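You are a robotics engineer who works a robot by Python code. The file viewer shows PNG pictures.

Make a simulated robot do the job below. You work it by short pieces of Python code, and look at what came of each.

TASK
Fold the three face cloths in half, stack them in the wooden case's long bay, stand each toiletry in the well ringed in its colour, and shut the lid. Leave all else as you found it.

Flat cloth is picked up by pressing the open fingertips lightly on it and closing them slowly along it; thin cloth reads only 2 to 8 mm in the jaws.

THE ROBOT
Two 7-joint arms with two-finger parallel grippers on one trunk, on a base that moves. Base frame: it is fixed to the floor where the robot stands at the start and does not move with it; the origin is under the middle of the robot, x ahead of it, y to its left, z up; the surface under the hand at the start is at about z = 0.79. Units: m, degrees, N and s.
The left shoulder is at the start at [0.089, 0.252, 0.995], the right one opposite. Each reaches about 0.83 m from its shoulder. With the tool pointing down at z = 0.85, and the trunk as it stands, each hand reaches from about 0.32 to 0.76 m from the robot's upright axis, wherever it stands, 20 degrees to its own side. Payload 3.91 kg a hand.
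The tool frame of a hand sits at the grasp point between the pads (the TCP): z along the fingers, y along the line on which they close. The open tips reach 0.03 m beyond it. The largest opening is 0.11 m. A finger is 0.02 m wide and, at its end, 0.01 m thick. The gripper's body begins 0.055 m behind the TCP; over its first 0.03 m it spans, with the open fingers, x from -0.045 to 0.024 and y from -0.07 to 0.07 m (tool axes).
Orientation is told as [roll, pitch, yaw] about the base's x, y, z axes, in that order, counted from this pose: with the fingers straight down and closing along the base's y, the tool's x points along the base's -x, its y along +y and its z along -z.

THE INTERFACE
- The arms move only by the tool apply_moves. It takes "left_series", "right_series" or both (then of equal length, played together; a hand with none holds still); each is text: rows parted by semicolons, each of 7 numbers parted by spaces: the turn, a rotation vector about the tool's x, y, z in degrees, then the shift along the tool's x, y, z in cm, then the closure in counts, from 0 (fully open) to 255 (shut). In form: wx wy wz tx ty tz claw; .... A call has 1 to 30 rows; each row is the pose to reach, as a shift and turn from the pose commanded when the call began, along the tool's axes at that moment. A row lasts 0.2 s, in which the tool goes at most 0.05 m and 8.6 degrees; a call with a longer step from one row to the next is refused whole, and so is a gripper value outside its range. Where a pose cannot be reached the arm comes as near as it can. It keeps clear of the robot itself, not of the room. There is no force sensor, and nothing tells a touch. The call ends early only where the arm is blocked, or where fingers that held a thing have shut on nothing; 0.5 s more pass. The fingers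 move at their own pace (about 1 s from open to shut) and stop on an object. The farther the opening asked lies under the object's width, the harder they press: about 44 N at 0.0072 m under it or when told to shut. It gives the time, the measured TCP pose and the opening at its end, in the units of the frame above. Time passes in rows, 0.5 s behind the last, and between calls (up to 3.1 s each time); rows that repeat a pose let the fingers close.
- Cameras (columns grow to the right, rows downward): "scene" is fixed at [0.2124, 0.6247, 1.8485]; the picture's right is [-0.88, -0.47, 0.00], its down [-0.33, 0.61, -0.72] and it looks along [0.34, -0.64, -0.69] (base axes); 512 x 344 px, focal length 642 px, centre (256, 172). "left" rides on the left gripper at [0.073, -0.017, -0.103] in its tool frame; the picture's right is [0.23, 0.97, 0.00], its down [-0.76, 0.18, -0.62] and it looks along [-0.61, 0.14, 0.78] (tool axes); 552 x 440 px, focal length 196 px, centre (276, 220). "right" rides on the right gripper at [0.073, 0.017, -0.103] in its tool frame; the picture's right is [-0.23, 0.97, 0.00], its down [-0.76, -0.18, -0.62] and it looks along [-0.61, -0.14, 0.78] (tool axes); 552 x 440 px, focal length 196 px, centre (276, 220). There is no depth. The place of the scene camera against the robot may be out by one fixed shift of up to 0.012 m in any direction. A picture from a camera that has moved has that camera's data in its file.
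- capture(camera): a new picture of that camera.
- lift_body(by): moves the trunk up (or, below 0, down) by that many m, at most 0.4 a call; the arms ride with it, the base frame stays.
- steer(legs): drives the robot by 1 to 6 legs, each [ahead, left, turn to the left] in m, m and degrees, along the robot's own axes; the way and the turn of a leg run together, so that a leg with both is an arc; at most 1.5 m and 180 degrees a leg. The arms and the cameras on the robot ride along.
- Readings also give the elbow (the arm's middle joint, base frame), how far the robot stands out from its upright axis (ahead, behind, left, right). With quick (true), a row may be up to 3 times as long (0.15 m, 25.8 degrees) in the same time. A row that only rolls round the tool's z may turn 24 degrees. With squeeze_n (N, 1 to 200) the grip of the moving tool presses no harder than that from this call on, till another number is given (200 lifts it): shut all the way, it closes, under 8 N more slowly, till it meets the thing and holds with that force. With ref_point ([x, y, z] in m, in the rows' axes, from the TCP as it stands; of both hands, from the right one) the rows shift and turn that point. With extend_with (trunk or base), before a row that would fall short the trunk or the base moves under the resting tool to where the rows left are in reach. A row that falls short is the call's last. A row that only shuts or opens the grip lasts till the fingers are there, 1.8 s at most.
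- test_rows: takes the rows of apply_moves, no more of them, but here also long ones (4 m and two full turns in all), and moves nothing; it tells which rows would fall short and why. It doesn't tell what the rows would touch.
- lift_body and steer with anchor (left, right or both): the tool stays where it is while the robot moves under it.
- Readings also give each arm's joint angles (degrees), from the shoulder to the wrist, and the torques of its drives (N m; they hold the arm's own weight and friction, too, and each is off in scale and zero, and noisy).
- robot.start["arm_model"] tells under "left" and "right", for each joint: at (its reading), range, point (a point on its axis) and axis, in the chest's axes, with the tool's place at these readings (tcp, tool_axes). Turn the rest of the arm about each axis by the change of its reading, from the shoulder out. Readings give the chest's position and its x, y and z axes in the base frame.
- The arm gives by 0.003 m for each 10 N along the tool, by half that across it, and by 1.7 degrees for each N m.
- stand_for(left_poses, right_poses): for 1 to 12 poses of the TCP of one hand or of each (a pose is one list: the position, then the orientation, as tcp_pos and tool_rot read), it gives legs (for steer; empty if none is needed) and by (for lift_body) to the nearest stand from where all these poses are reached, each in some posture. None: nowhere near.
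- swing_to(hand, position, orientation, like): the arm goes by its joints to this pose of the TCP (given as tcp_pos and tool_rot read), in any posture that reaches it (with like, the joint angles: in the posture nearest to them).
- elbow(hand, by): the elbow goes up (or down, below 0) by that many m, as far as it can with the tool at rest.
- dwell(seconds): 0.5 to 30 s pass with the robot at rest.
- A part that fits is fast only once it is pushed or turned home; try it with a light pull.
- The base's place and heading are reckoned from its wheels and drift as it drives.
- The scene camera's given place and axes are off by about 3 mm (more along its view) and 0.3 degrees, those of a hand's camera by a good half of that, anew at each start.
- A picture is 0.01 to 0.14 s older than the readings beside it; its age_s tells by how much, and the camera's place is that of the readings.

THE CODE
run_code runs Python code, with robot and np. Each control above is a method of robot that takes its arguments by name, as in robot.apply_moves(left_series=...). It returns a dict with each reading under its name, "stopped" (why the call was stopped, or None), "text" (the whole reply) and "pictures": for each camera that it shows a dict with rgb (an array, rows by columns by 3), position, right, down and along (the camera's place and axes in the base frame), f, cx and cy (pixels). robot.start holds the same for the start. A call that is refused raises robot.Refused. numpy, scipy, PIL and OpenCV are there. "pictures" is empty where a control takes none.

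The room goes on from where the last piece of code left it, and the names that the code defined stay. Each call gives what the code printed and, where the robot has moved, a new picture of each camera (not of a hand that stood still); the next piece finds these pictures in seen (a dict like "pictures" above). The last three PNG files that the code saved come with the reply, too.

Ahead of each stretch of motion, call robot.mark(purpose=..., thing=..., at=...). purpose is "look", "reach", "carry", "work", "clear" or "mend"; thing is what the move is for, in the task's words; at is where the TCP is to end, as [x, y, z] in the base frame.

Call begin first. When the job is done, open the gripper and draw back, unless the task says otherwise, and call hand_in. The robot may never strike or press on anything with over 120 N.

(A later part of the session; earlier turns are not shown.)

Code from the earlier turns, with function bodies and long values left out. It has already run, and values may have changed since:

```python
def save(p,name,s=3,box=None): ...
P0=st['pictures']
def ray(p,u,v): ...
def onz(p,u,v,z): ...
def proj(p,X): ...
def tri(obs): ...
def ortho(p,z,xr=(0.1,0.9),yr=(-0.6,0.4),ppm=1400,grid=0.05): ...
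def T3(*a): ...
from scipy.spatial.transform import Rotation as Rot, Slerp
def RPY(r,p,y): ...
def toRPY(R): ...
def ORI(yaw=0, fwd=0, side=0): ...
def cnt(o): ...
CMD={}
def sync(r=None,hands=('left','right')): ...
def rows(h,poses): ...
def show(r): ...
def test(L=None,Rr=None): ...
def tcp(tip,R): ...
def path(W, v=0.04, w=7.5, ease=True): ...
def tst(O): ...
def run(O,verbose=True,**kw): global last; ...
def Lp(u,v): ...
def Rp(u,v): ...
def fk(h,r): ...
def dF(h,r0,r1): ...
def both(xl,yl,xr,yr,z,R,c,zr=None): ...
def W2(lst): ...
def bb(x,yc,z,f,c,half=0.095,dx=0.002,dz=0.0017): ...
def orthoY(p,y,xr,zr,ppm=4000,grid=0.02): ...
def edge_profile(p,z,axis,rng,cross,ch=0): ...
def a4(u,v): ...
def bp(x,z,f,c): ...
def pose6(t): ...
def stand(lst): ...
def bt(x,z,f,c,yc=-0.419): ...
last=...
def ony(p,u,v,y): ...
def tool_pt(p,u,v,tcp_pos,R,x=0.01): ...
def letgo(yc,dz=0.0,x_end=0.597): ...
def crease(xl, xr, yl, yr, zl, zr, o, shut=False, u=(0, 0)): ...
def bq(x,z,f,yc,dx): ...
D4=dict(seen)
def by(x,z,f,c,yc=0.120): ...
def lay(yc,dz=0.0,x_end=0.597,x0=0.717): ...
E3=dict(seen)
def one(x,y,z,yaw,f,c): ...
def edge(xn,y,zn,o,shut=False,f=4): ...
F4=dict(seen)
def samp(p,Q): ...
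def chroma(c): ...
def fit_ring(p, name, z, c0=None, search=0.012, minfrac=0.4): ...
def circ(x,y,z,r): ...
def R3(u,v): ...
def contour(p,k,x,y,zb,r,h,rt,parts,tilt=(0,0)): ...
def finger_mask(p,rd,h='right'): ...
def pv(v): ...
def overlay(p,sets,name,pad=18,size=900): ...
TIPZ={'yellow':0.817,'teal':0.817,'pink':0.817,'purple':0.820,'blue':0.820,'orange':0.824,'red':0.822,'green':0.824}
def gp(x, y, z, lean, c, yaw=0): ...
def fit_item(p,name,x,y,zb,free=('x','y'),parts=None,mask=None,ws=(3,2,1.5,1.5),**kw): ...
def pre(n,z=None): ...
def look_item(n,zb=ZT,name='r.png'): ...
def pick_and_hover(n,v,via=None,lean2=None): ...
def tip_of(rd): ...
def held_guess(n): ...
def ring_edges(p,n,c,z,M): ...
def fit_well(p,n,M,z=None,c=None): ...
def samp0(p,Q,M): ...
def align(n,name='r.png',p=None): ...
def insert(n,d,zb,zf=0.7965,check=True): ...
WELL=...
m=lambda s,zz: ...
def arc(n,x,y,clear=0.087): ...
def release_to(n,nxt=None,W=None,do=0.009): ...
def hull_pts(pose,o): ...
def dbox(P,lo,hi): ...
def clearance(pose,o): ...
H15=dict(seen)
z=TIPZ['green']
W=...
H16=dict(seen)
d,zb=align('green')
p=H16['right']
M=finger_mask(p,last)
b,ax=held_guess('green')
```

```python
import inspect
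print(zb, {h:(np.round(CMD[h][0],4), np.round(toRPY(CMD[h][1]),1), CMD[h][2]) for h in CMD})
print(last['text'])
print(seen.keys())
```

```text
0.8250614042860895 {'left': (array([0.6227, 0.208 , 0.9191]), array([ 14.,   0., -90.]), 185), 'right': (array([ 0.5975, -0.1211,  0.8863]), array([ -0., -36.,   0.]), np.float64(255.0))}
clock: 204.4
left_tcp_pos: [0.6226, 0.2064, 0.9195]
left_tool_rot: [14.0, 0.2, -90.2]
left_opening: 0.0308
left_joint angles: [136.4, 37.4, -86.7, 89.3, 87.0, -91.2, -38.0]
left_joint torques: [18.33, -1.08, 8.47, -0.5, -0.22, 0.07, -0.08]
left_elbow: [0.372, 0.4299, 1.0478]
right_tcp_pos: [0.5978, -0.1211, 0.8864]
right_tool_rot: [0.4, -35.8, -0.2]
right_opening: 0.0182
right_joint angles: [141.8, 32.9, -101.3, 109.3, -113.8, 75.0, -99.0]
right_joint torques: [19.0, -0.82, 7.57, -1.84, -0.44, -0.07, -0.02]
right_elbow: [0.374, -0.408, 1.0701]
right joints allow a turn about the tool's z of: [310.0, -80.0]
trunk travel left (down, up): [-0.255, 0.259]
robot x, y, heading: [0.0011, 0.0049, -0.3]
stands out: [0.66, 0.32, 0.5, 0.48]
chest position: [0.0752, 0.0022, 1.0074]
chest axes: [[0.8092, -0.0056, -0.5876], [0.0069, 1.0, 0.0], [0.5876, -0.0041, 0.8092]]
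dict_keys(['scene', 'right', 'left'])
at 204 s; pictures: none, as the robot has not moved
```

```python
e=insert('green',np.array([0.0011,0.0004]),zb);print(e)
```

```text
right tcp [0.5987, -0.1206, 0.8729] err mm [0.1 0.1 0.2] rot [0.3, -35.6, -0.2] open 0.0182 
   q [140.5, 32.7, -102.0, 109.3, -115.3, 74.4, -98.3] tau [18.79, -0.68, 8.11, -2.07, -0.7, -0.28, -0.09]
entry give 6.140428608958359e-05 [-1.2956 -0.5498  0.0736]
right tcp [0.5982, -0.1208, 0.8585] err mm [-0.4 -0.1  0.8] rot [0.4, -35.8, -0.2] open 0.0182 
   q [139.0, 32.8, -102.7, 109.7, -117.4, 73.6, -97.2] tau [18.49, 0.61, 7.13, -1.59, -0.67, -0.17, -0.05]
floor give 0.0006614042860896285 [1.2478 2.4584 0.2041]
0.0006614042860896285
at 207 s; pictures: scene, right
```

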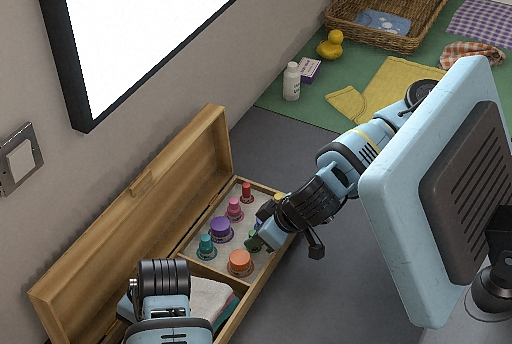

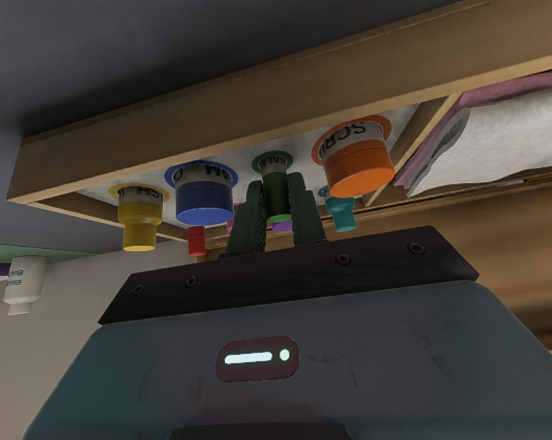

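```python
E0=dict(seen)
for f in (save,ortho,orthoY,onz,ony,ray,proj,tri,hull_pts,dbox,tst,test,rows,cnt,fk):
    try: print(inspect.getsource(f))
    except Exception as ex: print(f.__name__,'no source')
cands=[k for k,v in globals().items() if isinstance(v,dict) and any(c in v and isinstance(v[c],dict) and 'rgb' in v[c] for c in ('left','right','scene'))]
for k in cands:
    v=globals()[k]
    print(k,{c:(np.round(v[c]['position'],3).tolist(),np.round(v[c]['along'],2).tolist()) for c in v if c!='scene'})
save(E0['scene'],'sc.png',4,(0,80,300,344))
```

```text
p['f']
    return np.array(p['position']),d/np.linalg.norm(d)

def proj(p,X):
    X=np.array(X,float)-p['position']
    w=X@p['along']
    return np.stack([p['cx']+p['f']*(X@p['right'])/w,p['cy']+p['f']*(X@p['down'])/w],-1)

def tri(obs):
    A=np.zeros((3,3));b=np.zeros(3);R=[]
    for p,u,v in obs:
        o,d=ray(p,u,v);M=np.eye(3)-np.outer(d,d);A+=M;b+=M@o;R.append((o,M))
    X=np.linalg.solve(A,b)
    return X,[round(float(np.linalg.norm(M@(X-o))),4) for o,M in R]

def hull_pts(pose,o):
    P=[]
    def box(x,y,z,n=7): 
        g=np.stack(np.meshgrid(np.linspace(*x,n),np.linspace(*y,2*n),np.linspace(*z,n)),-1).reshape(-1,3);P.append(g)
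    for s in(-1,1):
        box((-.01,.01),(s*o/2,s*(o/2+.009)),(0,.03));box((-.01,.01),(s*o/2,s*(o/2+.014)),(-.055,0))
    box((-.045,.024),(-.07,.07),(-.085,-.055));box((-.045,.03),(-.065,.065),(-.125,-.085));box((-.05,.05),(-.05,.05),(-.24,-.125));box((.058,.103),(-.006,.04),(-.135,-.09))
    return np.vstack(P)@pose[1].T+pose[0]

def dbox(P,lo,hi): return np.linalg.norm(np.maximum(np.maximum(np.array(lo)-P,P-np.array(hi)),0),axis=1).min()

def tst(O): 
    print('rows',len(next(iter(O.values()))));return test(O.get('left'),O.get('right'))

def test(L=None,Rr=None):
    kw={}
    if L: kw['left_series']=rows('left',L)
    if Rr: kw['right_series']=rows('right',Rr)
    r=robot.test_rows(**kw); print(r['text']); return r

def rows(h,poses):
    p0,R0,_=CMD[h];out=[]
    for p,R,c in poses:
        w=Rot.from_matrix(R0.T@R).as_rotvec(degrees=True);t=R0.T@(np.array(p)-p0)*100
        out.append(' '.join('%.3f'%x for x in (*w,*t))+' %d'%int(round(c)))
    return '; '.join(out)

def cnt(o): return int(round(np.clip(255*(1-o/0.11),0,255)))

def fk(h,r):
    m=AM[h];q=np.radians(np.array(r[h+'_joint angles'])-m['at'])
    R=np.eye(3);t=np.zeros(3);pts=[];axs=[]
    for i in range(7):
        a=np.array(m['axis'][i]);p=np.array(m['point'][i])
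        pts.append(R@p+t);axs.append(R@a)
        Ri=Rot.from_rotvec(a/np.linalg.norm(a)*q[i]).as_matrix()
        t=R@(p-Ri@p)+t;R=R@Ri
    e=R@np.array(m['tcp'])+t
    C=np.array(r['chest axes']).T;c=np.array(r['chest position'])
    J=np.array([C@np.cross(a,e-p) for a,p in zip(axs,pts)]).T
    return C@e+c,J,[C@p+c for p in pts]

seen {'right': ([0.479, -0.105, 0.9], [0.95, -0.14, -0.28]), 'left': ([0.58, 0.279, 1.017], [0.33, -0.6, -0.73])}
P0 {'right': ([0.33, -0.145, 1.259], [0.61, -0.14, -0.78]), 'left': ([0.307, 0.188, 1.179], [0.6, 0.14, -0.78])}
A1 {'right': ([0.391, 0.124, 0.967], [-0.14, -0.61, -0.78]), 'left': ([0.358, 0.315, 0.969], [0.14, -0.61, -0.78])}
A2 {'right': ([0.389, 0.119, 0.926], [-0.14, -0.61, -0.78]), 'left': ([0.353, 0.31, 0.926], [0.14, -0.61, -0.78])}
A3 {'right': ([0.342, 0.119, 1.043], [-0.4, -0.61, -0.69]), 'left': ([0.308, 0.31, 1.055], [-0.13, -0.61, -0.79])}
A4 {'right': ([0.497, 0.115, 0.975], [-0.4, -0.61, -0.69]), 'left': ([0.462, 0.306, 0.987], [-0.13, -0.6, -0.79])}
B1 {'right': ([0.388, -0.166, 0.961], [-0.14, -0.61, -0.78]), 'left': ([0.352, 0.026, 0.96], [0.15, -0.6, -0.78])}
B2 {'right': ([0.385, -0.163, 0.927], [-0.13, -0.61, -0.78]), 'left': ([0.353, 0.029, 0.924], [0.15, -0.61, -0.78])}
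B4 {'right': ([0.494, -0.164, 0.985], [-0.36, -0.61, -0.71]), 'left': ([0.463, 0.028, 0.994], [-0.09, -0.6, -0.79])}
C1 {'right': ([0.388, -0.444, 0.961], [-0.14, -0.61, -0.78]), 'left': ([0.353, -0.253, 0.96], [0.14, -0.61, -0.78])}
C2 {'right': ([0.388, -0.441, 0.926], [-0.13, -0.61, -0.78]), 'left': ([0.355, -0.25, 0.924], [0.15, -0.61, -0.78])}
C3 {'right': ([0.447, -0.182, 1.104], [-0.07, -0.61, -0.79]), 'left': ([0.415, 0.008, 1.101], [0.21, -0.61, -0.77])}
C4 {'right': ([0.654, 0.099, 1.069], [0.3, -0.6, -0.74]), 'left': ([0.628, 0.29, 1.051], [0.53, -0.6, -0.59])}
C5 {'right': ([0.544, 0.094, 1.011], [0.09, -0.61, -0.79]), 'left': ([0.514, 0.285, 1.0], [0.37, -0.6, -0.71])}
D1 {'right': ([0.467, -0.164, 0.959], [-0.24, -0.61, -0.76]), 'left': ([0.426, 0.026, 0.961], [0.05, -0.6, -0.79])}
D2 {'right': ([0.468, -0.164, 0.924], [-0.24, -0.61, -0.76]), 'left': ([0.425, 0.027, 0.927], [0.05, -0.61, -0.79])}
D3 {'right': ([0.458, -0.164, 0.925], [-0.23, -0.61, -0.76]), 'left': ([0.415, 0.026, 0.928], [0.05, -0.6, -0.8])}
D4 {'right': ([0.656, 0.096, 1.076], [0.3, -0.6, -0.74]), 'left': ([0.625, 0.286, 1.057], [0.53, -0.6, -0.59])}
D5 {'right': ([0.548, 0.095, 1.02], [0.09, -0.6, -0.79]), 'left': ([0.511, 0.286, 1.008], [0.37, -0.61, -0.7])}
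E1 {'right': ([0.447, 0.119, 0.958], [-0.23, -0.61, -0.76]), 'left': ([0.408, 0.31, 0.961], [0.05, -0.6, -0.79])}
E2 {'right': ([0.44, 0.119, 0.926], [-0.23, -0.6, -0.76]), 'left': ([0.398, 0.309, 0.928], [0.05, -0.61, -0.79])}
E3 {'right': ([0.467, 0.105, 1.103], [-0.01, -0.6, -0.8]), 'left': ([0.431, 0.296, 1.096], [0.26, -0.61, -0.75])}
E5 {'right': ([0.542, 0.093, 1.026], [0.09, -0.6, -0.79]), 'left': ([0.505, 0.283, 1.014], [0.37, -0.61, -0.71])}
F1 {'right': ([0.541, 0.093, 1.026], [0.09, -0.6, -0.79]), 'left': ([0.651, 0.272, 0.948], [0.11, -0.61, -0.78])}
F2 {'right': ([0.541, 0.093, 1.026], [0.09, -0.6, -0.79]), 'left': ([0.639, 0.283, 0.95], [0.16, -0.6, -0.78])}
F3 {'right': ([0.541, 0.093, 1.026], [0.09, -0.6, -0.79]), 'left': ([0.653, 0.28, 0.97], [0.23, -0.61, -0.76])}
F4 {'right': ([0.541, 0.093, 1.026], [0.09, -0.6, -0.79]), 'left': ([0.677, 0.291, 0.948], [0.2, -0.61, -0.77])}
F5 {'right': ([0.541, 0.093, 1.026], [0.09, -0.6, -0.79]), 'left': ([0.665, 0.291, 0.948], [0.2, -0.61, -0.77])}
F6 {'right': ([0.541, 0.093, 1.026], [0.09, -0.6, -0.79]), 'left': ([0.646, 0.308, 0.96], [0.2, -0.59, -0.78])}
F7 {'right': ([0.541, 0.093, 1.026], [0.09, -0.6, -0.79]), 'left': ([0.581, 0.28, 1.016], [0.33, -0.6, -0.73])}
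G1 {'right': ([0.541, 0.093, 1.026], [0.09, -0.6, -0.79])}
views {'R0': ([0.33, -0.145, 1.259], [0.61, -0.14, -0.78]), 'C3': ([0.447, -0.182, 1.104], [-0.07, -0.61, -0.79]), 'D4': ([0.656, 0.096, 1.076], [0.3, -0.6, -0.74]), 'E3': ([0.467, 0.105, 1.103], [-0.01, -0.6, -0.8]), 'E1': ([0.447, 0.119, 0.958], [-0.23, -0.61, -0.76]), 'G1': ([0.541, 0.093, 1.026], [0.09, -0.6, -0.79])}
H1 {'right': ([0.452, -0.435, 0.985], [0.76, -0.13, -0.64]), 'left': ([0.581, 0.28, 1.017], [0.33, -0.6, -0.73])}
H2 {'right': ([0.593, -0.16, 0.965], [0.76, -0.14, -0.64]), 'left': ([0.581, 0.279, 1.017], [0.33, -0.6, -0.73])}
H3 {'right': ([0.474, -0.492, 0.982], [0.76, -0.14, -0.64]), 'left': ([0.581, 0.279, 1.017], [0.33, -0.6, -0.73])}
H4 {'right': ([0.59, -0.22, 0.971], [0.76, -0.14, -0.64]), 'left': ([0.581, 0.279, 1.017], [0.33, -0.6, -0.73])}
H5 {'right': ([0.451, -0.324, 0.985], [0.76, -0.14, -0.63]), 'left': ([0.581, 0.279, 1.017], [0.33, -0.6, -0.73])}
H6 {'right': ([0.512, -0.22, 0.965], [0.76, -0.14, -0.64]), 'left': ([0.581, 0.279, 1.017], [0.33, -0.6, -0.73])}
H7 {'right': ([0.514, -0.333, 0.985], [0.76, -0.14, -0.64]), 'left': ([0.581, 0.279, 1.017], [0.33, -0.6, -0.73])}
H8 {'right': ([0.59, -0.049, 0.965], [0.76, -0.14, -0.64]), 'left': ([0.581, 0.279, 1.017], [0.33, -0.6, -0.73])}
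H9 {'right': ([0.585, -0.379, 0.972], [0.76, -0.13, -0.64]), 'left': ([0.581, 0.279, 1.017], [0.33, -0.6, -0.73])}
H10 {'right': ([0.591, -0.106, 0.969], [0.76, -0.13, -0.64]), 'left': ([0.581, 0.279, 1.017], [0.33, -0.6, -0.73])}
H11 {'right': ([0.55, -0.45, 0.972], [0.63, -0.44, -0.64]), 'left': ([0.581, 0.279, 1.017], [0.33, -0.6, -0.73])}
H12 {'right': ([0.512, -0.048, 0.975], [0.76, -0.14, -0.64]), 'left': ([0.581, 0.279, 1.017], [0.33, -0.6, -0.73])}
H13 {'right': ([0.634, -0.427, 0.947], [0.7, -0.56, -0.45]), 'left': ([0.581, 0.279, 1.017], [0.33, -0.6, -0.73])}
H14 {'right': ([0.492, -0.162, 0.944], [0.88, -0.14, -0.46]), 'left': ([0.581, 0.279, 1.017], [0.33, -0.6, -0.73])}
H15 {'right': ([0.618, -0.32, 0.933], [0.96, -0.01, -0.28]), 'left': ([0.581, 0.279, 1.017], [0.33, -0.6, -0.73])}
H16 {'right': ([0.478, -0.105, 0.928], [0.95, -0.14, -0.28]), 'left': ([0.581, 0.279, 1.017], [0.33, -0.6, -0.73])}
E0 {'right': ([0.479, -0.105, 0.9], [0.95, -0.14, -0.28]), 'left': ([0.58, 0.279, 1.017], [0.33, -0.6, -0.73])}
at 207 s; pictures: sc.png
```

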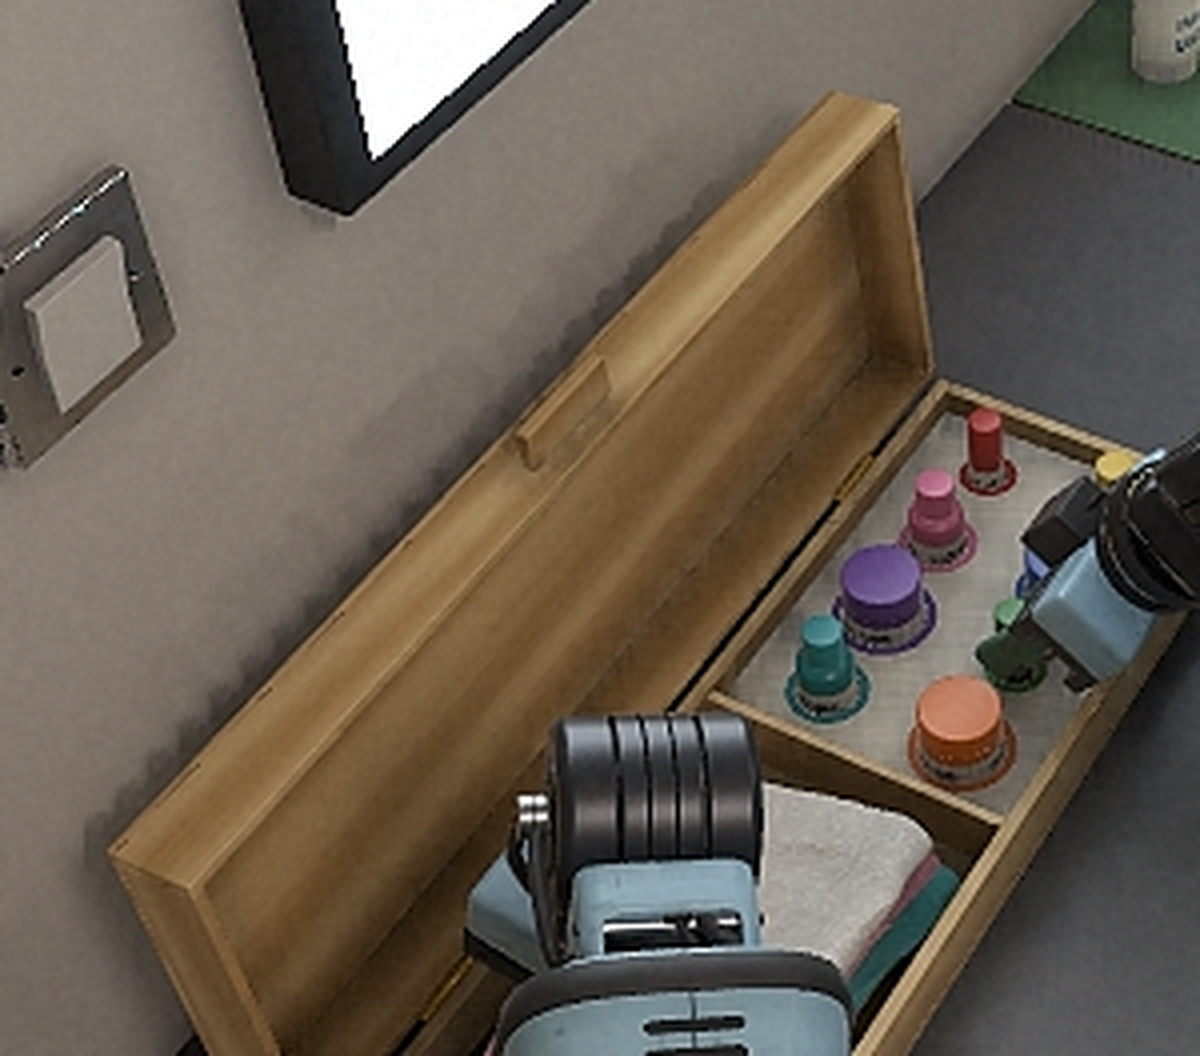

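```python
from PIL import Image
T=np.array([0.785,0,1.025])
out=[]
for k in ['P0','D4','C4','C3','E3','G1','F7','H8','H12','H6','H2','H10']:
    for c in ('left','right'):
        p=globals()[k].get(c)
        if p is None: continue
        w=(T-p['position'])@p['along']
        if w<=0: continue
        u,v=proj(p,T)
        if 0<u<552 and 0<v<440: print(k,c,round(u),round(v),round(w,3), np.round(p['position'],3))
```

```text
P0 left 127 342 0.382 [0.307 0.188 1.179]
P0 right 385 297 0.439 [ 0.33  -0.145  1.259]
D4 left 312 340 0.277 [0.625 0.286 1.057]
D4 right 424 205 0.134 [0.656 0.096 1.076]
C4 left 312 346 0.275 [0.628 0.29  1.051]
C4 right 437 211 0.131 [0.654 0.099 1.069]
E3 left 434 345 0.326 [0.431 0.296 1.096]
F7 left 389 410 0.23 [0.581 0.28  1.016]
H8 left 389 410 0.229 [0.581 0.279 1.017]
H12 left 389 410 0.229 [0.581 0.279 1.017]
H6 left 389 410 0.229 [0.581 0.279 1.017]
H2 left 389 410 0.229 [0.581 0.279 1.017]
H10 left 389 409 0.229 [0.581 0.279 1.017]
at 207 s; pictures: none, as the robot has not moved
```

```python
save(D4['right'],'a.png',2)
save(P0['right'],'b.png',2)
save(D4['left'],'c.png',2)
```

```text
at 207 s; pictures: a.png, b.png, c.png
```

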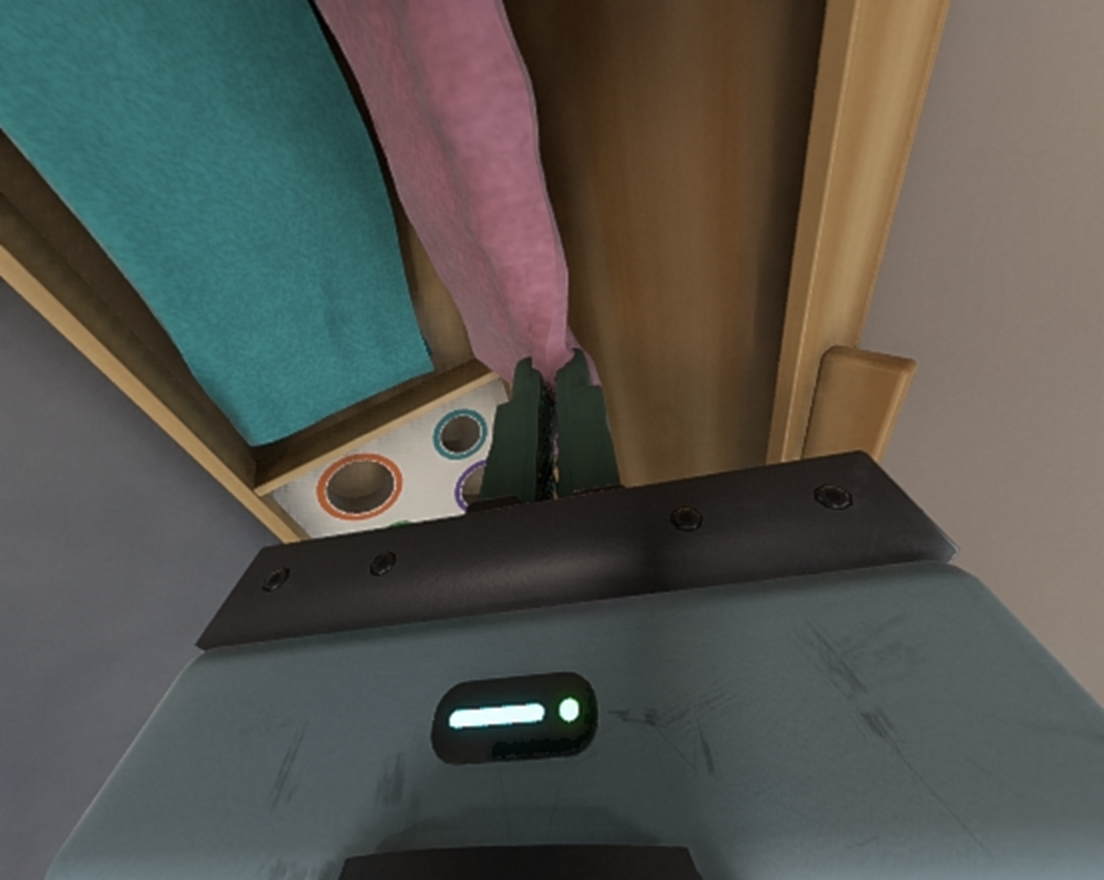

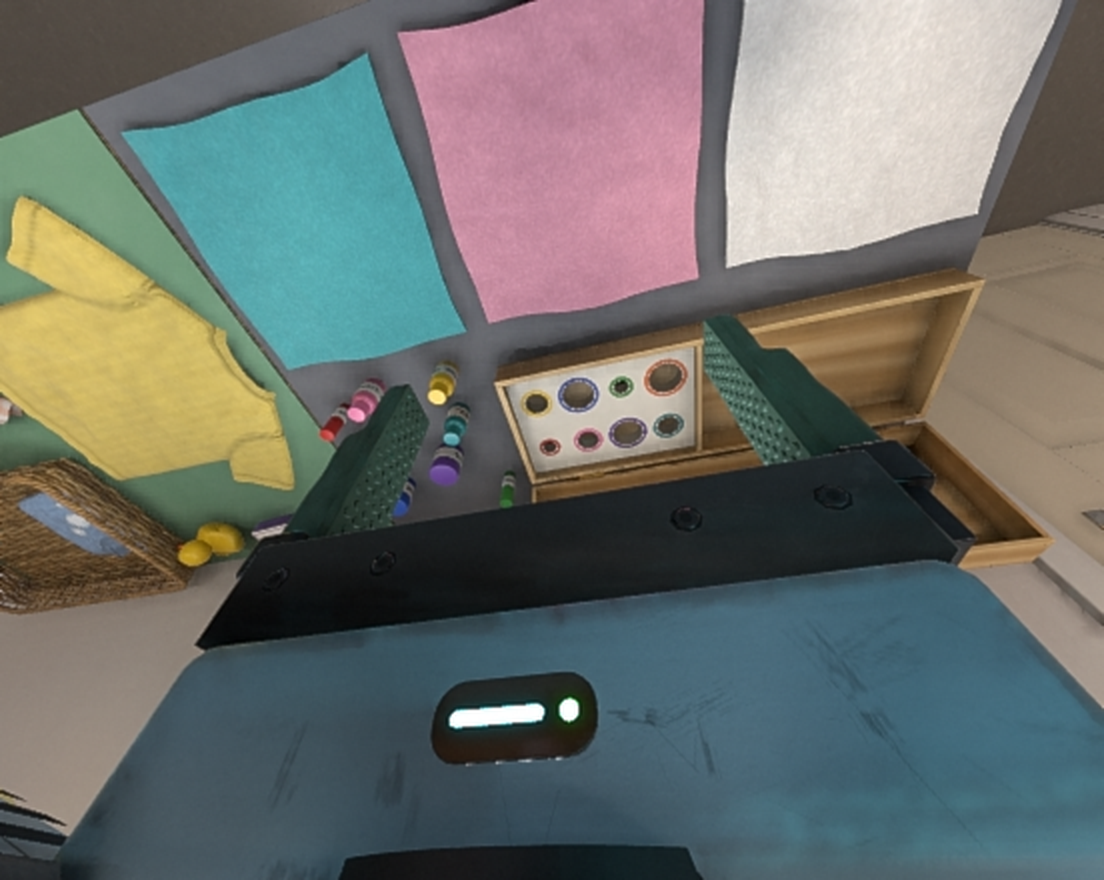

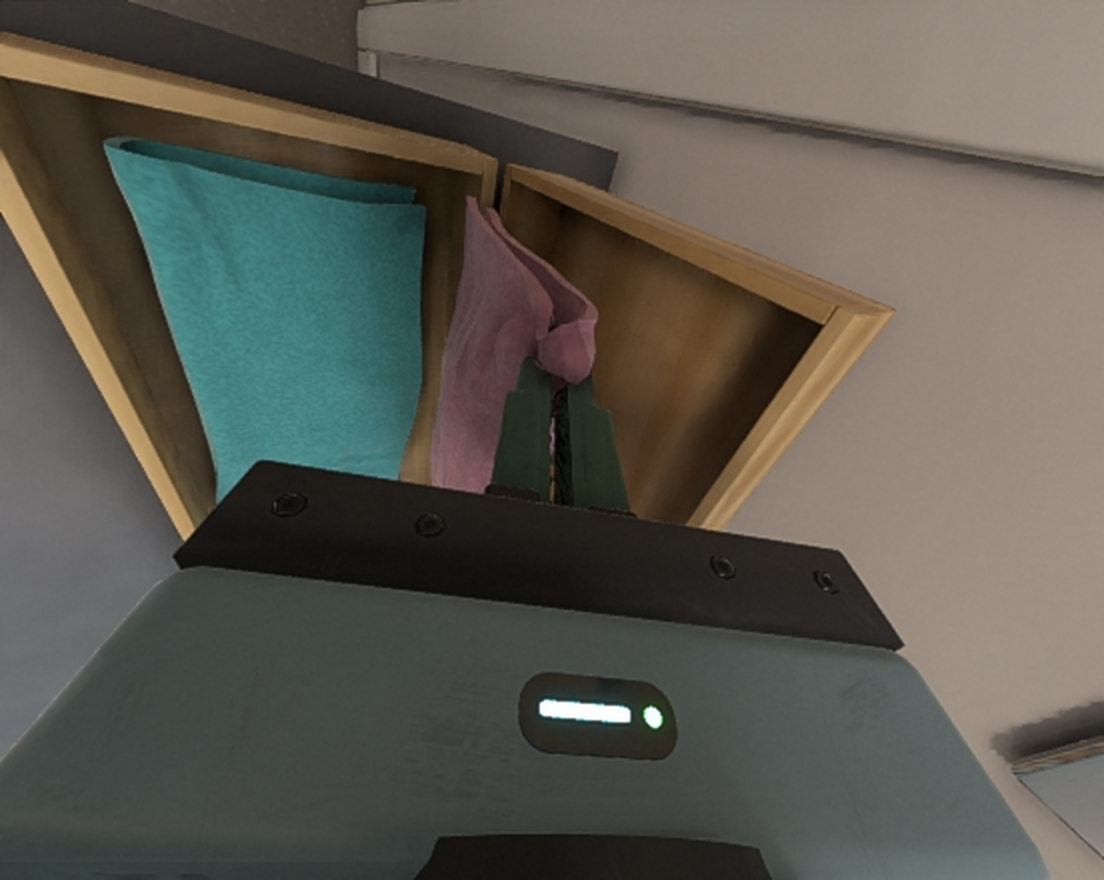

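```python
save(D4['right'],'a.png',10,(380,150,480,240))
save(E0['scene'],'b.png',16,(110,155,175,215))
save(D4['left'],'c.png',5,(220,60,460,200))
```

```text
at 207 s; pictures: a.png, b.png, c.png
```

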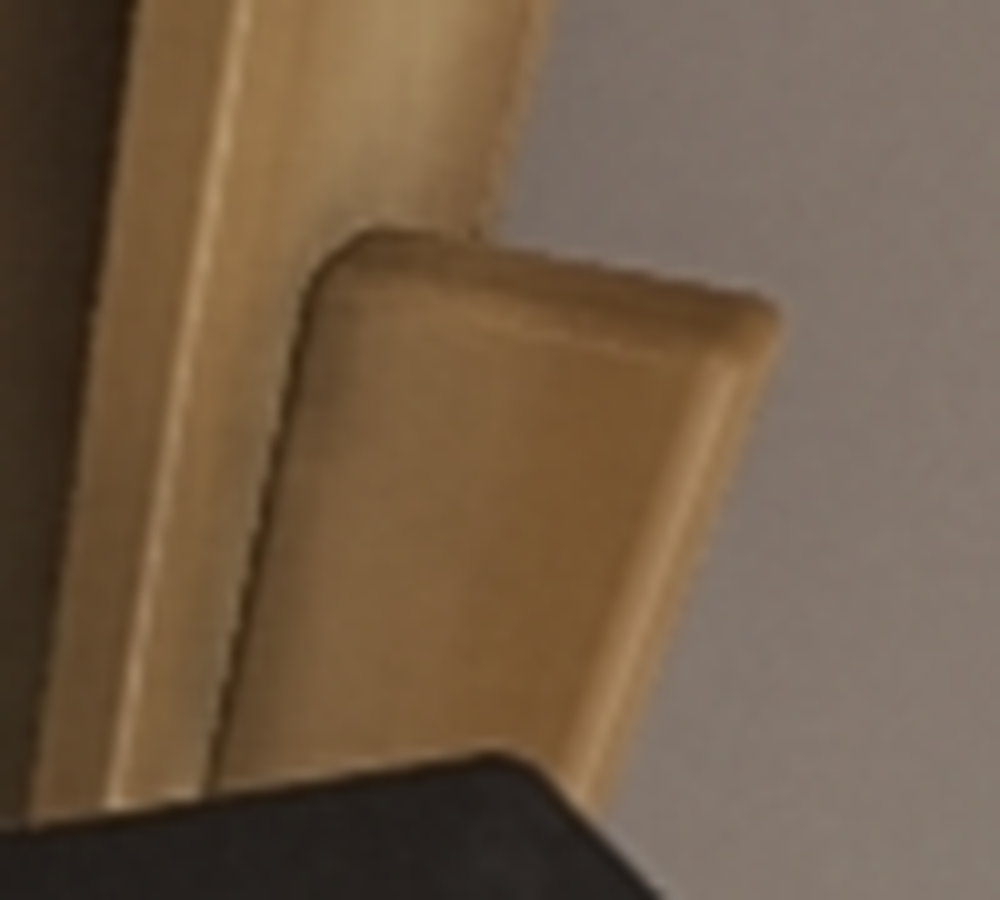

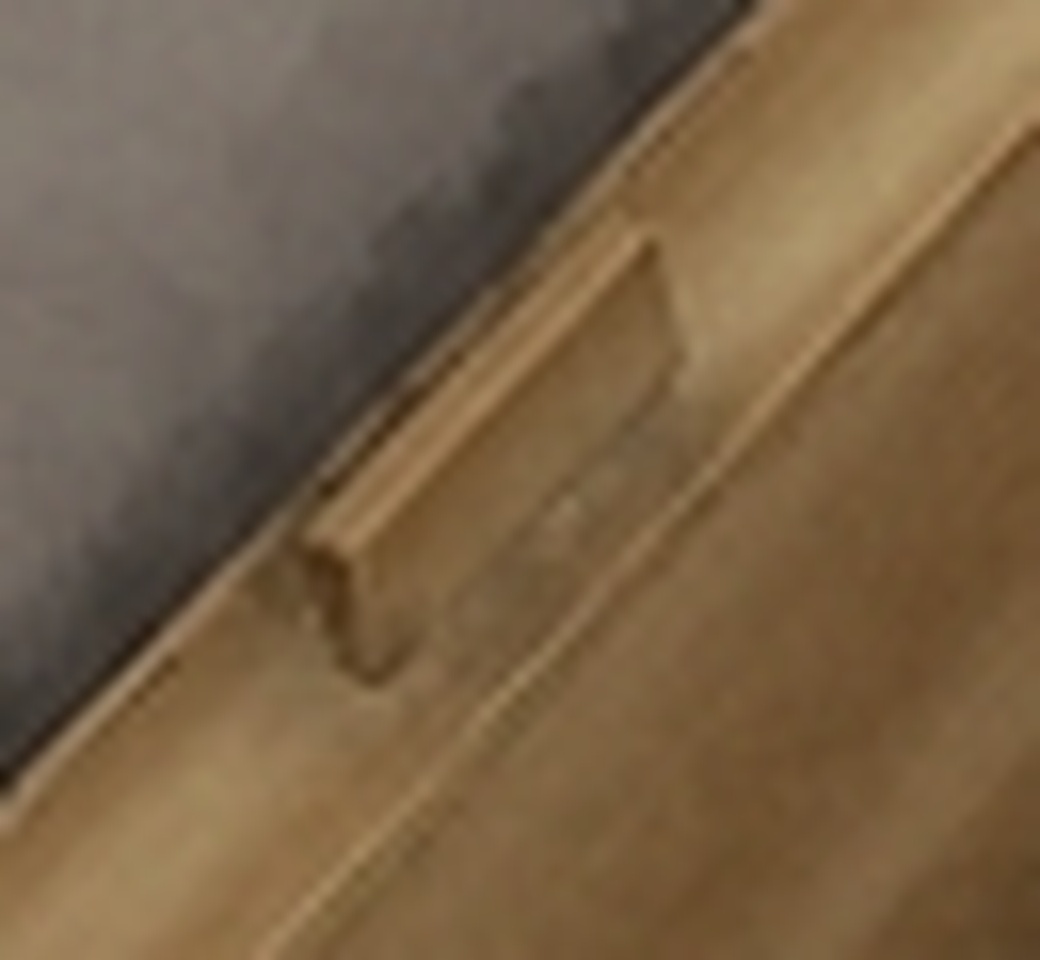

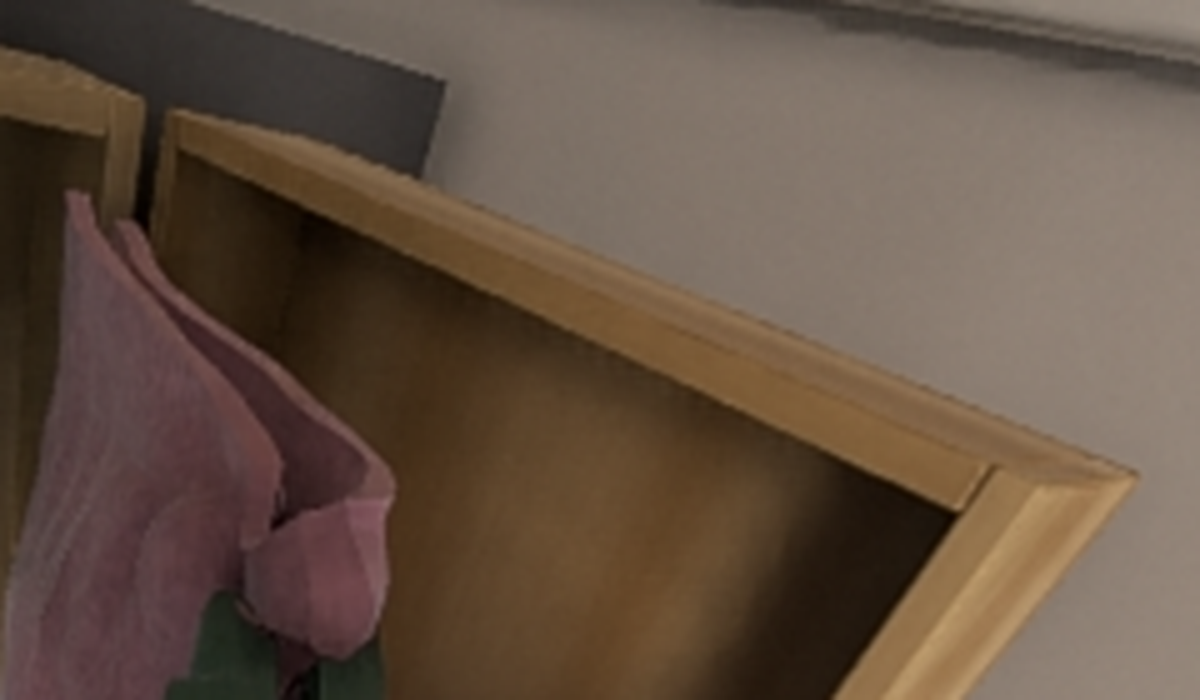

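```python
S=E0['scene'];R4=D4['right'];L4=D4['left']
fa=lambda u,v:(380+u/10-0.5,150+v/10-0.5)
fb=lambda u,v:(110+u/16-0.5,155+v/16-0.5)
fc=lambda u,v:(220+u/5-0.5,60+v/5-0.5)
fs=lambda u,v:(u/4-0.5,80+v/4-0.5)
print('S pos',S['position'], 'start', robot.start['pictures']['scene']['position'])
print('tab top front-left',tri([(R4,*fa(738,355)),(S,*fb(352,555))]))
print('tab top back-left',tri([(R4,*fa(787,303)),(S,*fb(295,535))]))
print('tab base front-left',tri([(R4,*fa(313,275)),(S,*fb(392,690))]))
print('lid top outer-left',tri([(L4,*fc(1140,474)),(S,*fs(110,852))]))
print('lid top inner-left',tri([(L4,*fc(1040,483)),(S,*fs(192,890))]))
for z in (1.03,1.035,1.04): print('tab right end',z,onz(S,*fb(652,235),z), 'left', onz(S,*fb(352,555),z))
for z in (1.01,1.015,1.02): print('lid right',z,onz(S,*fs(897,108),z),onz(S,*fs(835,92),z),'left',onz(S,*fs(192,890),z),onz(S,*fs(110,852),z))
print('hinge side: box corner',ony(L4,*fc(143,98),0.269),'lid corner',ony(L4,*fc(175,108),0.269))
# wall / mirror
for X in (0.84,0.85,0.86):
    for uv in [(292,195),(350,215)]:
        o,d=ray(S,*fs(*uv));print(X,uv,np.round(o+d*(X-o[0])/d[0],3))
print('counter back-left corner',onz(L4,*fc(446,81),0.7905))
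```

```text
S pos [0.2124 0.6246 1.8485] start [0.2124 0.6247 1.8485]
tab top front-left (array([0.7835, 0.022 , 1.0365]), [0.0016, 0.0016])
tab top back-left (array([0.7919, 0.0212, 1.0352]), [0.0019, 0.0019])
tab base front-left (array([0.7835, 0.02  , 1.0131]), [0.0016, 0.0016])
lid top outer-left (array([0.8142, 0.2655, 1.0074]), [0.0015, 0.0015])
lid top inner-left (array([0.7715, 0.2655, 1.0104]), [0.0013, 0.0013])
tab right end 1.03 [ 0.7886 -0.0396  1.03  ] left [0.7884 0.019  1.03  ]
tab right end 1.035 [ 0.7851 -0.0355  1.035 ] left [0.7848 0.0227 1.035 ]
tab right end 1.04 [ 0.7816 -0.0315  1.04  ] left [0.7813 0.0264 1.04  ]
lid right 1.01 [ 0.7763 -0.2867  1.01  ] [ 0.8122 -0.283   1.01  ] left [0.7714 0.2667 1.01  ] [0.812  0.2682 1.01  ]
lid right 1.015 [ 0.7729 -0.2813  1.015 ] [ 0.8086 -0.2776  1.015 ] left [0.768  0.2689 1.015 ] [0.8084 0.2703 1.015 ]
lid right 1.02 [ 0.7695 -0.2758  1.02  ] [ 0.805  -0.2722  1.02  ] left [0.7647 0.271  1.02  ] [0.8048 0.2724 1.02  ]
hinge side: box corner [0.7327 0.269  0.839 ] lid corner [0.737  0.269  0.8448]
0.84 (292, 195) [0.84  0.07  1.189]
0.84 (350, 215) [0.84  0.043 1.158]
0.85 (292, 195) [0.85  0.061 1.179]
0.85 (350, 215) [0.85  0.034 1.147]
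0.86 (292, 195) [0.86  0.052 1.168]
0.86 (350, 215) [0.86  0.024 1.136]
counter back-left corner [0.849  0.2851 0.7905]
at 207 s; pictures: none, as the robot has not moved
```

```python
from PIL import ImageDraw
def case_edges(xf=0.553,xb=0.742,zr=0.829,y0=-0.275,y1=0.267,hx=0.745,hz=0.829,ang=99,dep=0.043,yt=(-0.037,0.023),tz=(0.013,0.021),tl=0.024):
    E=[]
    def box(x,y,z,f=lambda p:p):
        c=[[ (x[i],y[j],z[k]) for k in (0,1)] for i in (0,1) for j in (0,1)]
        import itertools
        for i,j,k in itertools.product((0,1),repeat=3):
            a=np.array([x[i],y[j],z[k]])
            for ax,(lo) in enumerate((i,j,k)):
                if lo==0:
                    b=a.copy();b[ax]=(x,y,z)[ax][1];E.append((f(a),f(b)))
    Rm=Rot.from_euler('y',ang,degrees=True).as_matrix();h=np.array([hx,0,hz]);f=lambda p:Rm@(p-h)+h
    box((xf,xb),(y0,y1),(0.7905,zr));box((xf,xb),(y0,y1),(zr,zr+dep),f);box((xf-tl,xf),yt,(zr+tz[0],zr+tz[1]),f)
    return E
def overlay(p,E,name,s=2,box=None):
    im=Image.fromarray(p['rgb']).resize((p['rgb'].shape[1]*s,p['rgb'].shape[0]*s),Image.LANCZOS);d=ImageDraw.Draw(im)
    for a,b in E:
        X=a+np.linspace(0,1,60)[:,None]*(b-a);X=X[(X-p['position'])@p['along']>0.02]
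        if len(X)>1: d.line([tuple(q) for q in (proj(p,X)+0.5)*s],fill=(0,255,255),width=1)
    if box: im=im.crop([b*s for b in box])
    im.save(name)
E=case_edges()
overlay(E0['left'],E,'a.png',3,(0,0,552,300));overlay(E3['left'],E,'b.png',3,(200,60,552,330));overlay(F4['left'],E,'c.png',3,(0,0,552,300))
```

```text
at 207 s; pictures: a.png, b.png, c.png
```

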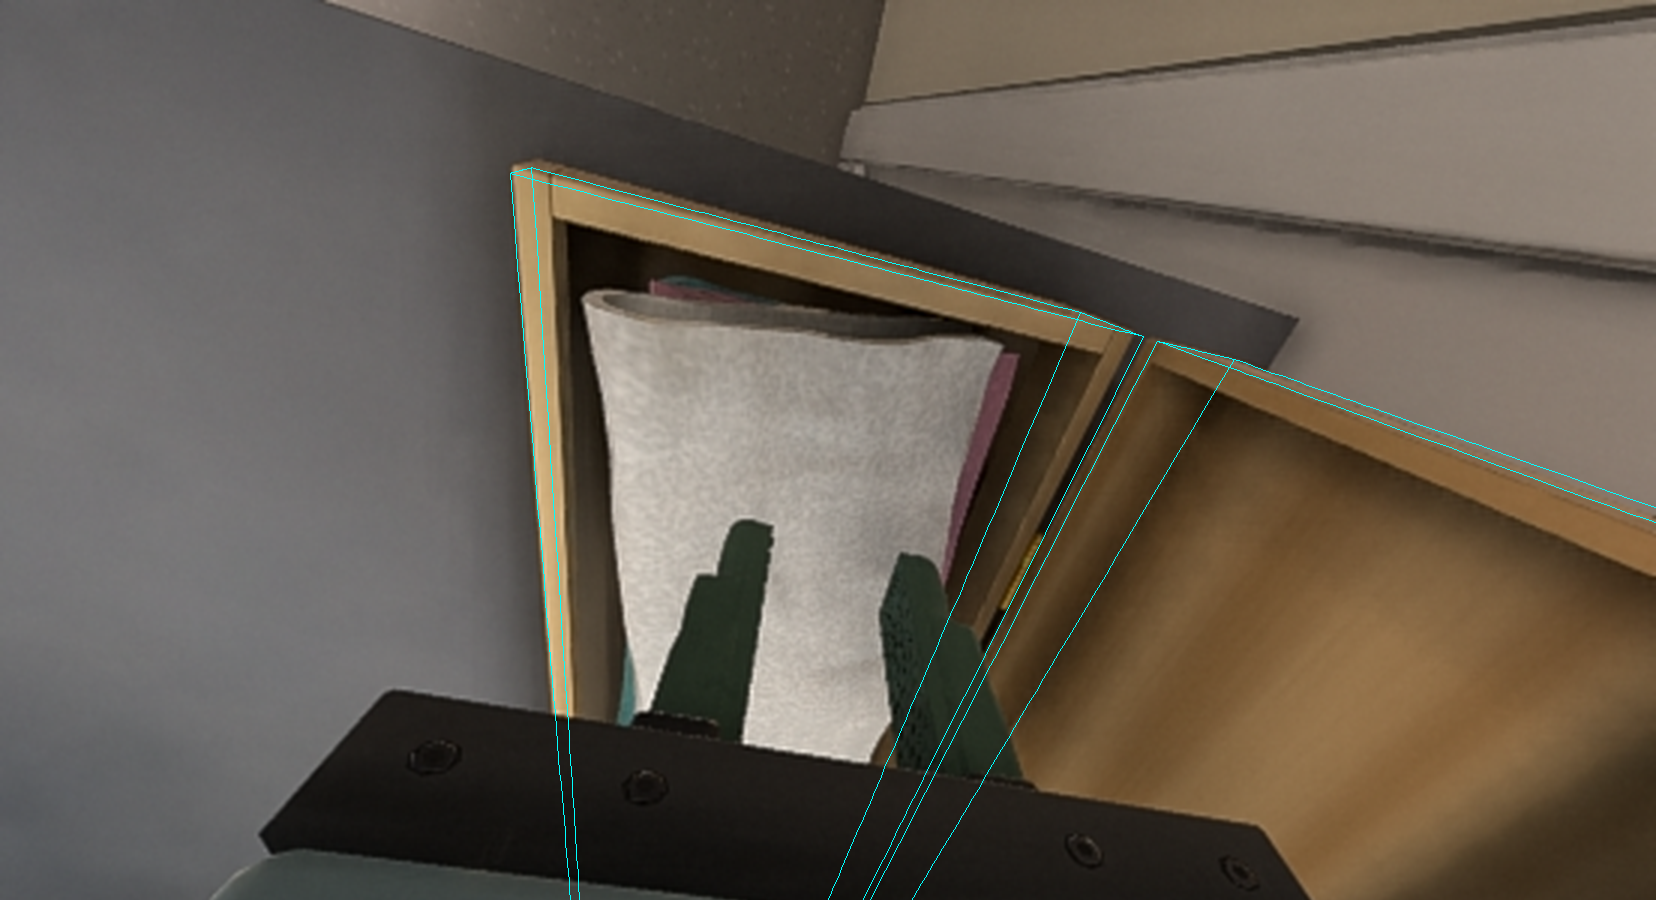

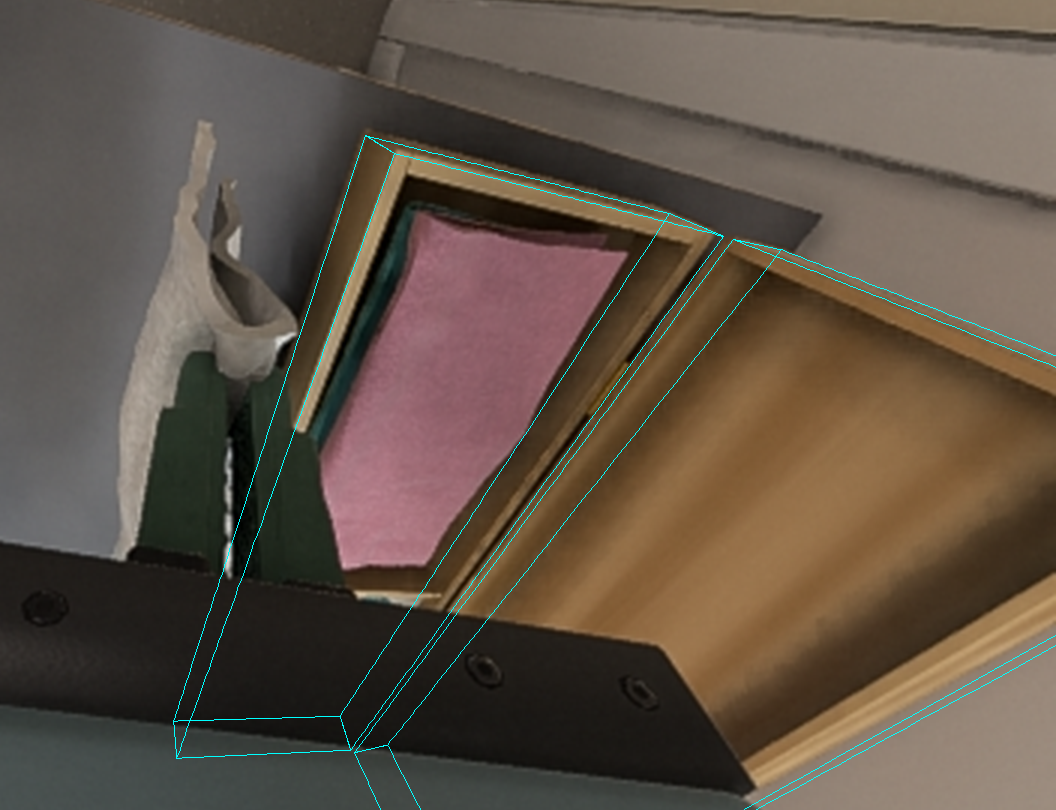

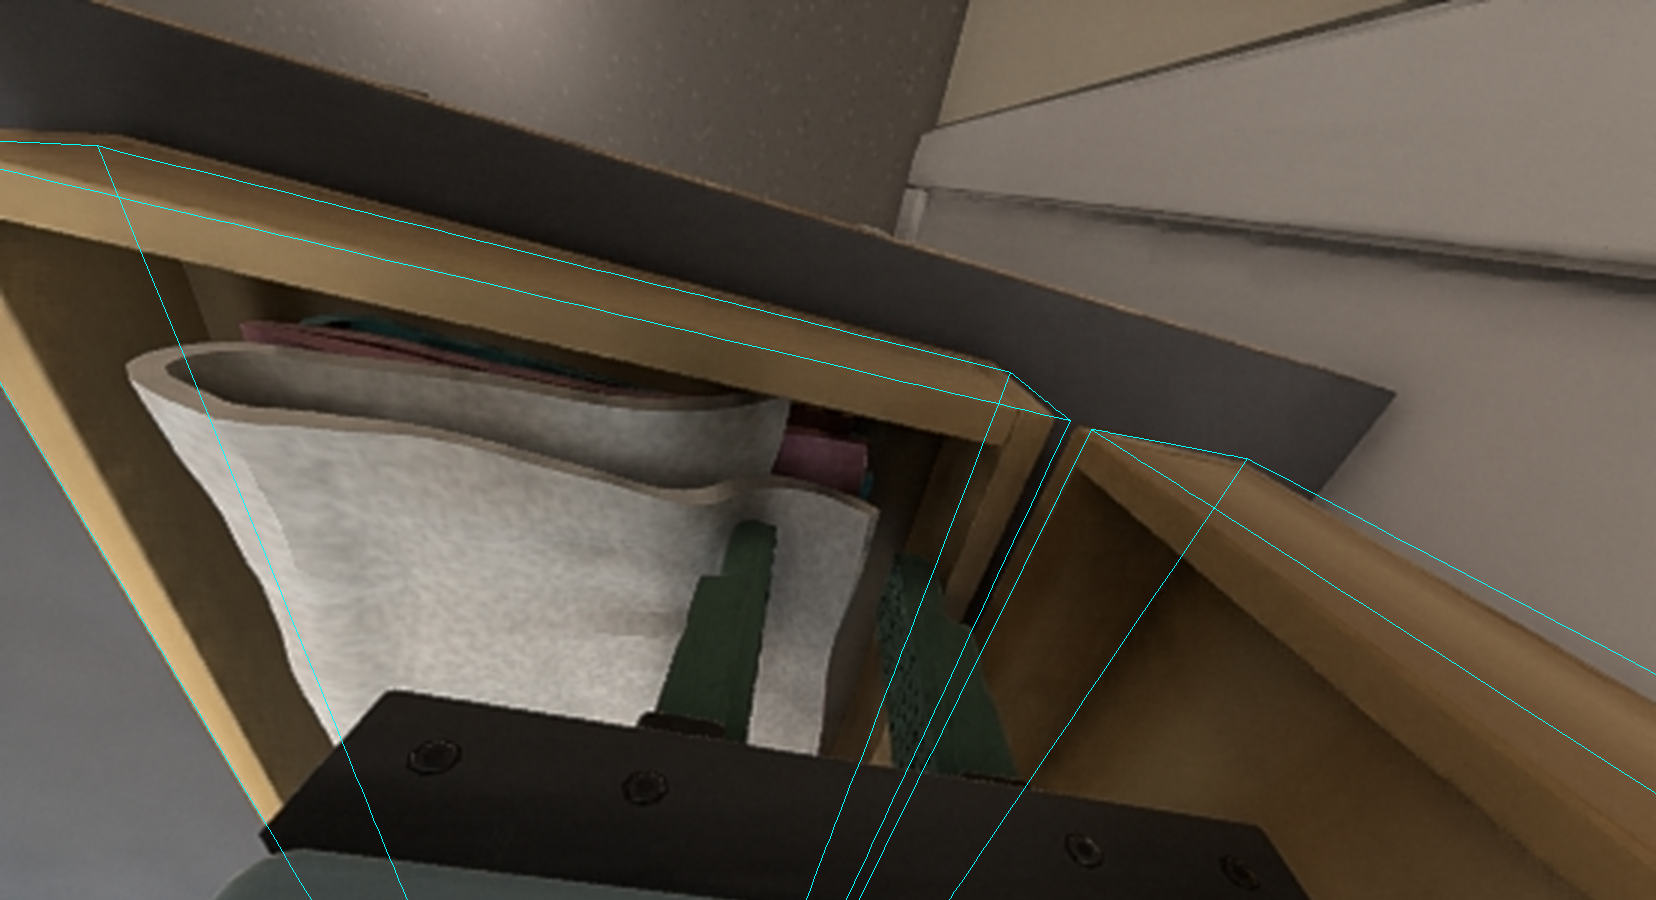

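```python
HX,HZ,A0,YT=0.745,0.829,99.0,-0.007
RL=0.188
def lidpt(ang,r,hgt,y=YT):
    a=np.radians(ang);return np.array([HX-r*np.cos(a)+hgt*np.sin(a),y,HZ+r*np.sin(a)+hgt*np.cos(a)])
def lean_of(ang,l0=28,l1=58): return l1+(l0-l1)*ang/A0
def lidpose(ang,c,r=RL+0.015,hgt=0.017,d=0.006,back=0):
    R=ORI(0,lean_of(ang));P=lidpt(ang,r,hgt)
    return (P+(d-0.03-back)*R[:,2],R,c)
def dlid(pose,o,ang):
    P=hull_pts(pose,o)-[HX,0,HZ];P=P@Rot.from_euler('y',ang,degrees=True).as_matrix()
    return dbox(P,(-RL,-0.277,0),(-0.003,0.269,0.044))
for ang in (99,80,60,40,20,0):
    q=lidpose(ang,255);P=hull_pts(q,0.06)
    print(ang,np.round(q[0],4),round(lean_of(ang),1),'lid',round(dlid(q,0.06,ang),4),'minz',round(P[:,2].min(),3),'mirror',round(dbox(P,(0.81,-0.7,1.14),(0.86,0.08,1.8)),3),'box',round(dbox(P,(0.555,-0.277,0.79),(0.742,0.269,0.829)),4))
cg=cnt(0.088)
p0,R0,_=CMD['right'];c1=cnt(last['right_opening']+0.009)
pre_=lidpose(A0,cg,back=0.04)
WR=[(p0+[-0.002,0,0.042],R0,c1),(np.array([0.612,-0.108,0.955]),ORI(0,35),c1),(np.array([0.69,-0.035,1.068]),ORI(0,30),cg),pre_]
pl,Rl,cl=CMD['left']
WL=[(pl+[-0.012,0,0.018],Rl,cl),(pl+[-0.06,0.008,0.045],Rl,150),(np.array([0.46,0.245,0.99]),RPY(4,0,-90),20),(np.array([0.42,0.255,0.995]),RPY(0,0,-90),0)]
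CMDsave=dict(CMD);CMD['right']=(p0,R0,c1)
O1=path({'right':WR,'left':WL},v=[0.02,0.035,0.044,0.035]);tst(O1)
print(min(dlid(q,0.11*(1-q[2]/255),A0) for q in O1['right']),min(dlid(q,0.11*(1-q[2]/255),A0) for q in O1['left']))
CMD.update(CMDsave)
test(None,[(p0+[0,0,0.06],R0,c1),pre_]+[lidpose(a,255) for a in (99,85,70,55,40,25,10,0)]+[lidpose(0,0,back=0.06)]);
overlay(E0['right'],case_edges(xf=0.557,xb=0.742,hx=0.745),'a.png',3,(0,0,552,280))
```

```text
99 [ 0.7823 -0.007   1.048 ] 28.0 lid 0.0042 minz 1.017 mirror 0.023 box 0.1933
80 [ 0.7132 -0.007   1.0518] 33.8 lid 0.0055 minz 1.021 mirror 0.092 box 0.1923
60 [ 0.6429 -0.007   1.0317] 39.8 lid 0.0074 minz 1.002 mirror 0.172 box 0.1733
40 [ 0.5832 -0.007   0.9892] 45.9 lid 0.0083 minz 0.961 mirror 0.248 box 0.1322
20 [ 0.5412 -0.007   0.9292] 51.9 lid 0.0062 minz 0.903 mirror 0.318 box 0.0738
0 [ 0.5216 -0.007   0.8587] 58.0 lid 0.0046 minz 0.819 mirror 0.378 box 0.0141
rows 11
right hand would fall short: row 10, 11 (row 10: the arm would meet the robot's body; short by 0.026 m and 1.0 degrees; no clear posture reaches the last pose from here; it does with the base 0.1 m ahead and 0.0 to the left and the trunk moved by 0.15; it does with the tool turned by [0.0, -30.0, 0.0] degrees about the base axes; with extend_with the robot looks for a place from which the rows are in reach)
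0.03790553354225229 0.09308058615931651
right hand would fall short: row 2, 3, 4 (row 2: the arm is stretched; short by 0.043 m and 1.0 degrees; another posture of the arm reaches the last pose; with extend_with the robot looks for a place from which the rows are in reach)
at 207 s; pictures: scene, a.png
```

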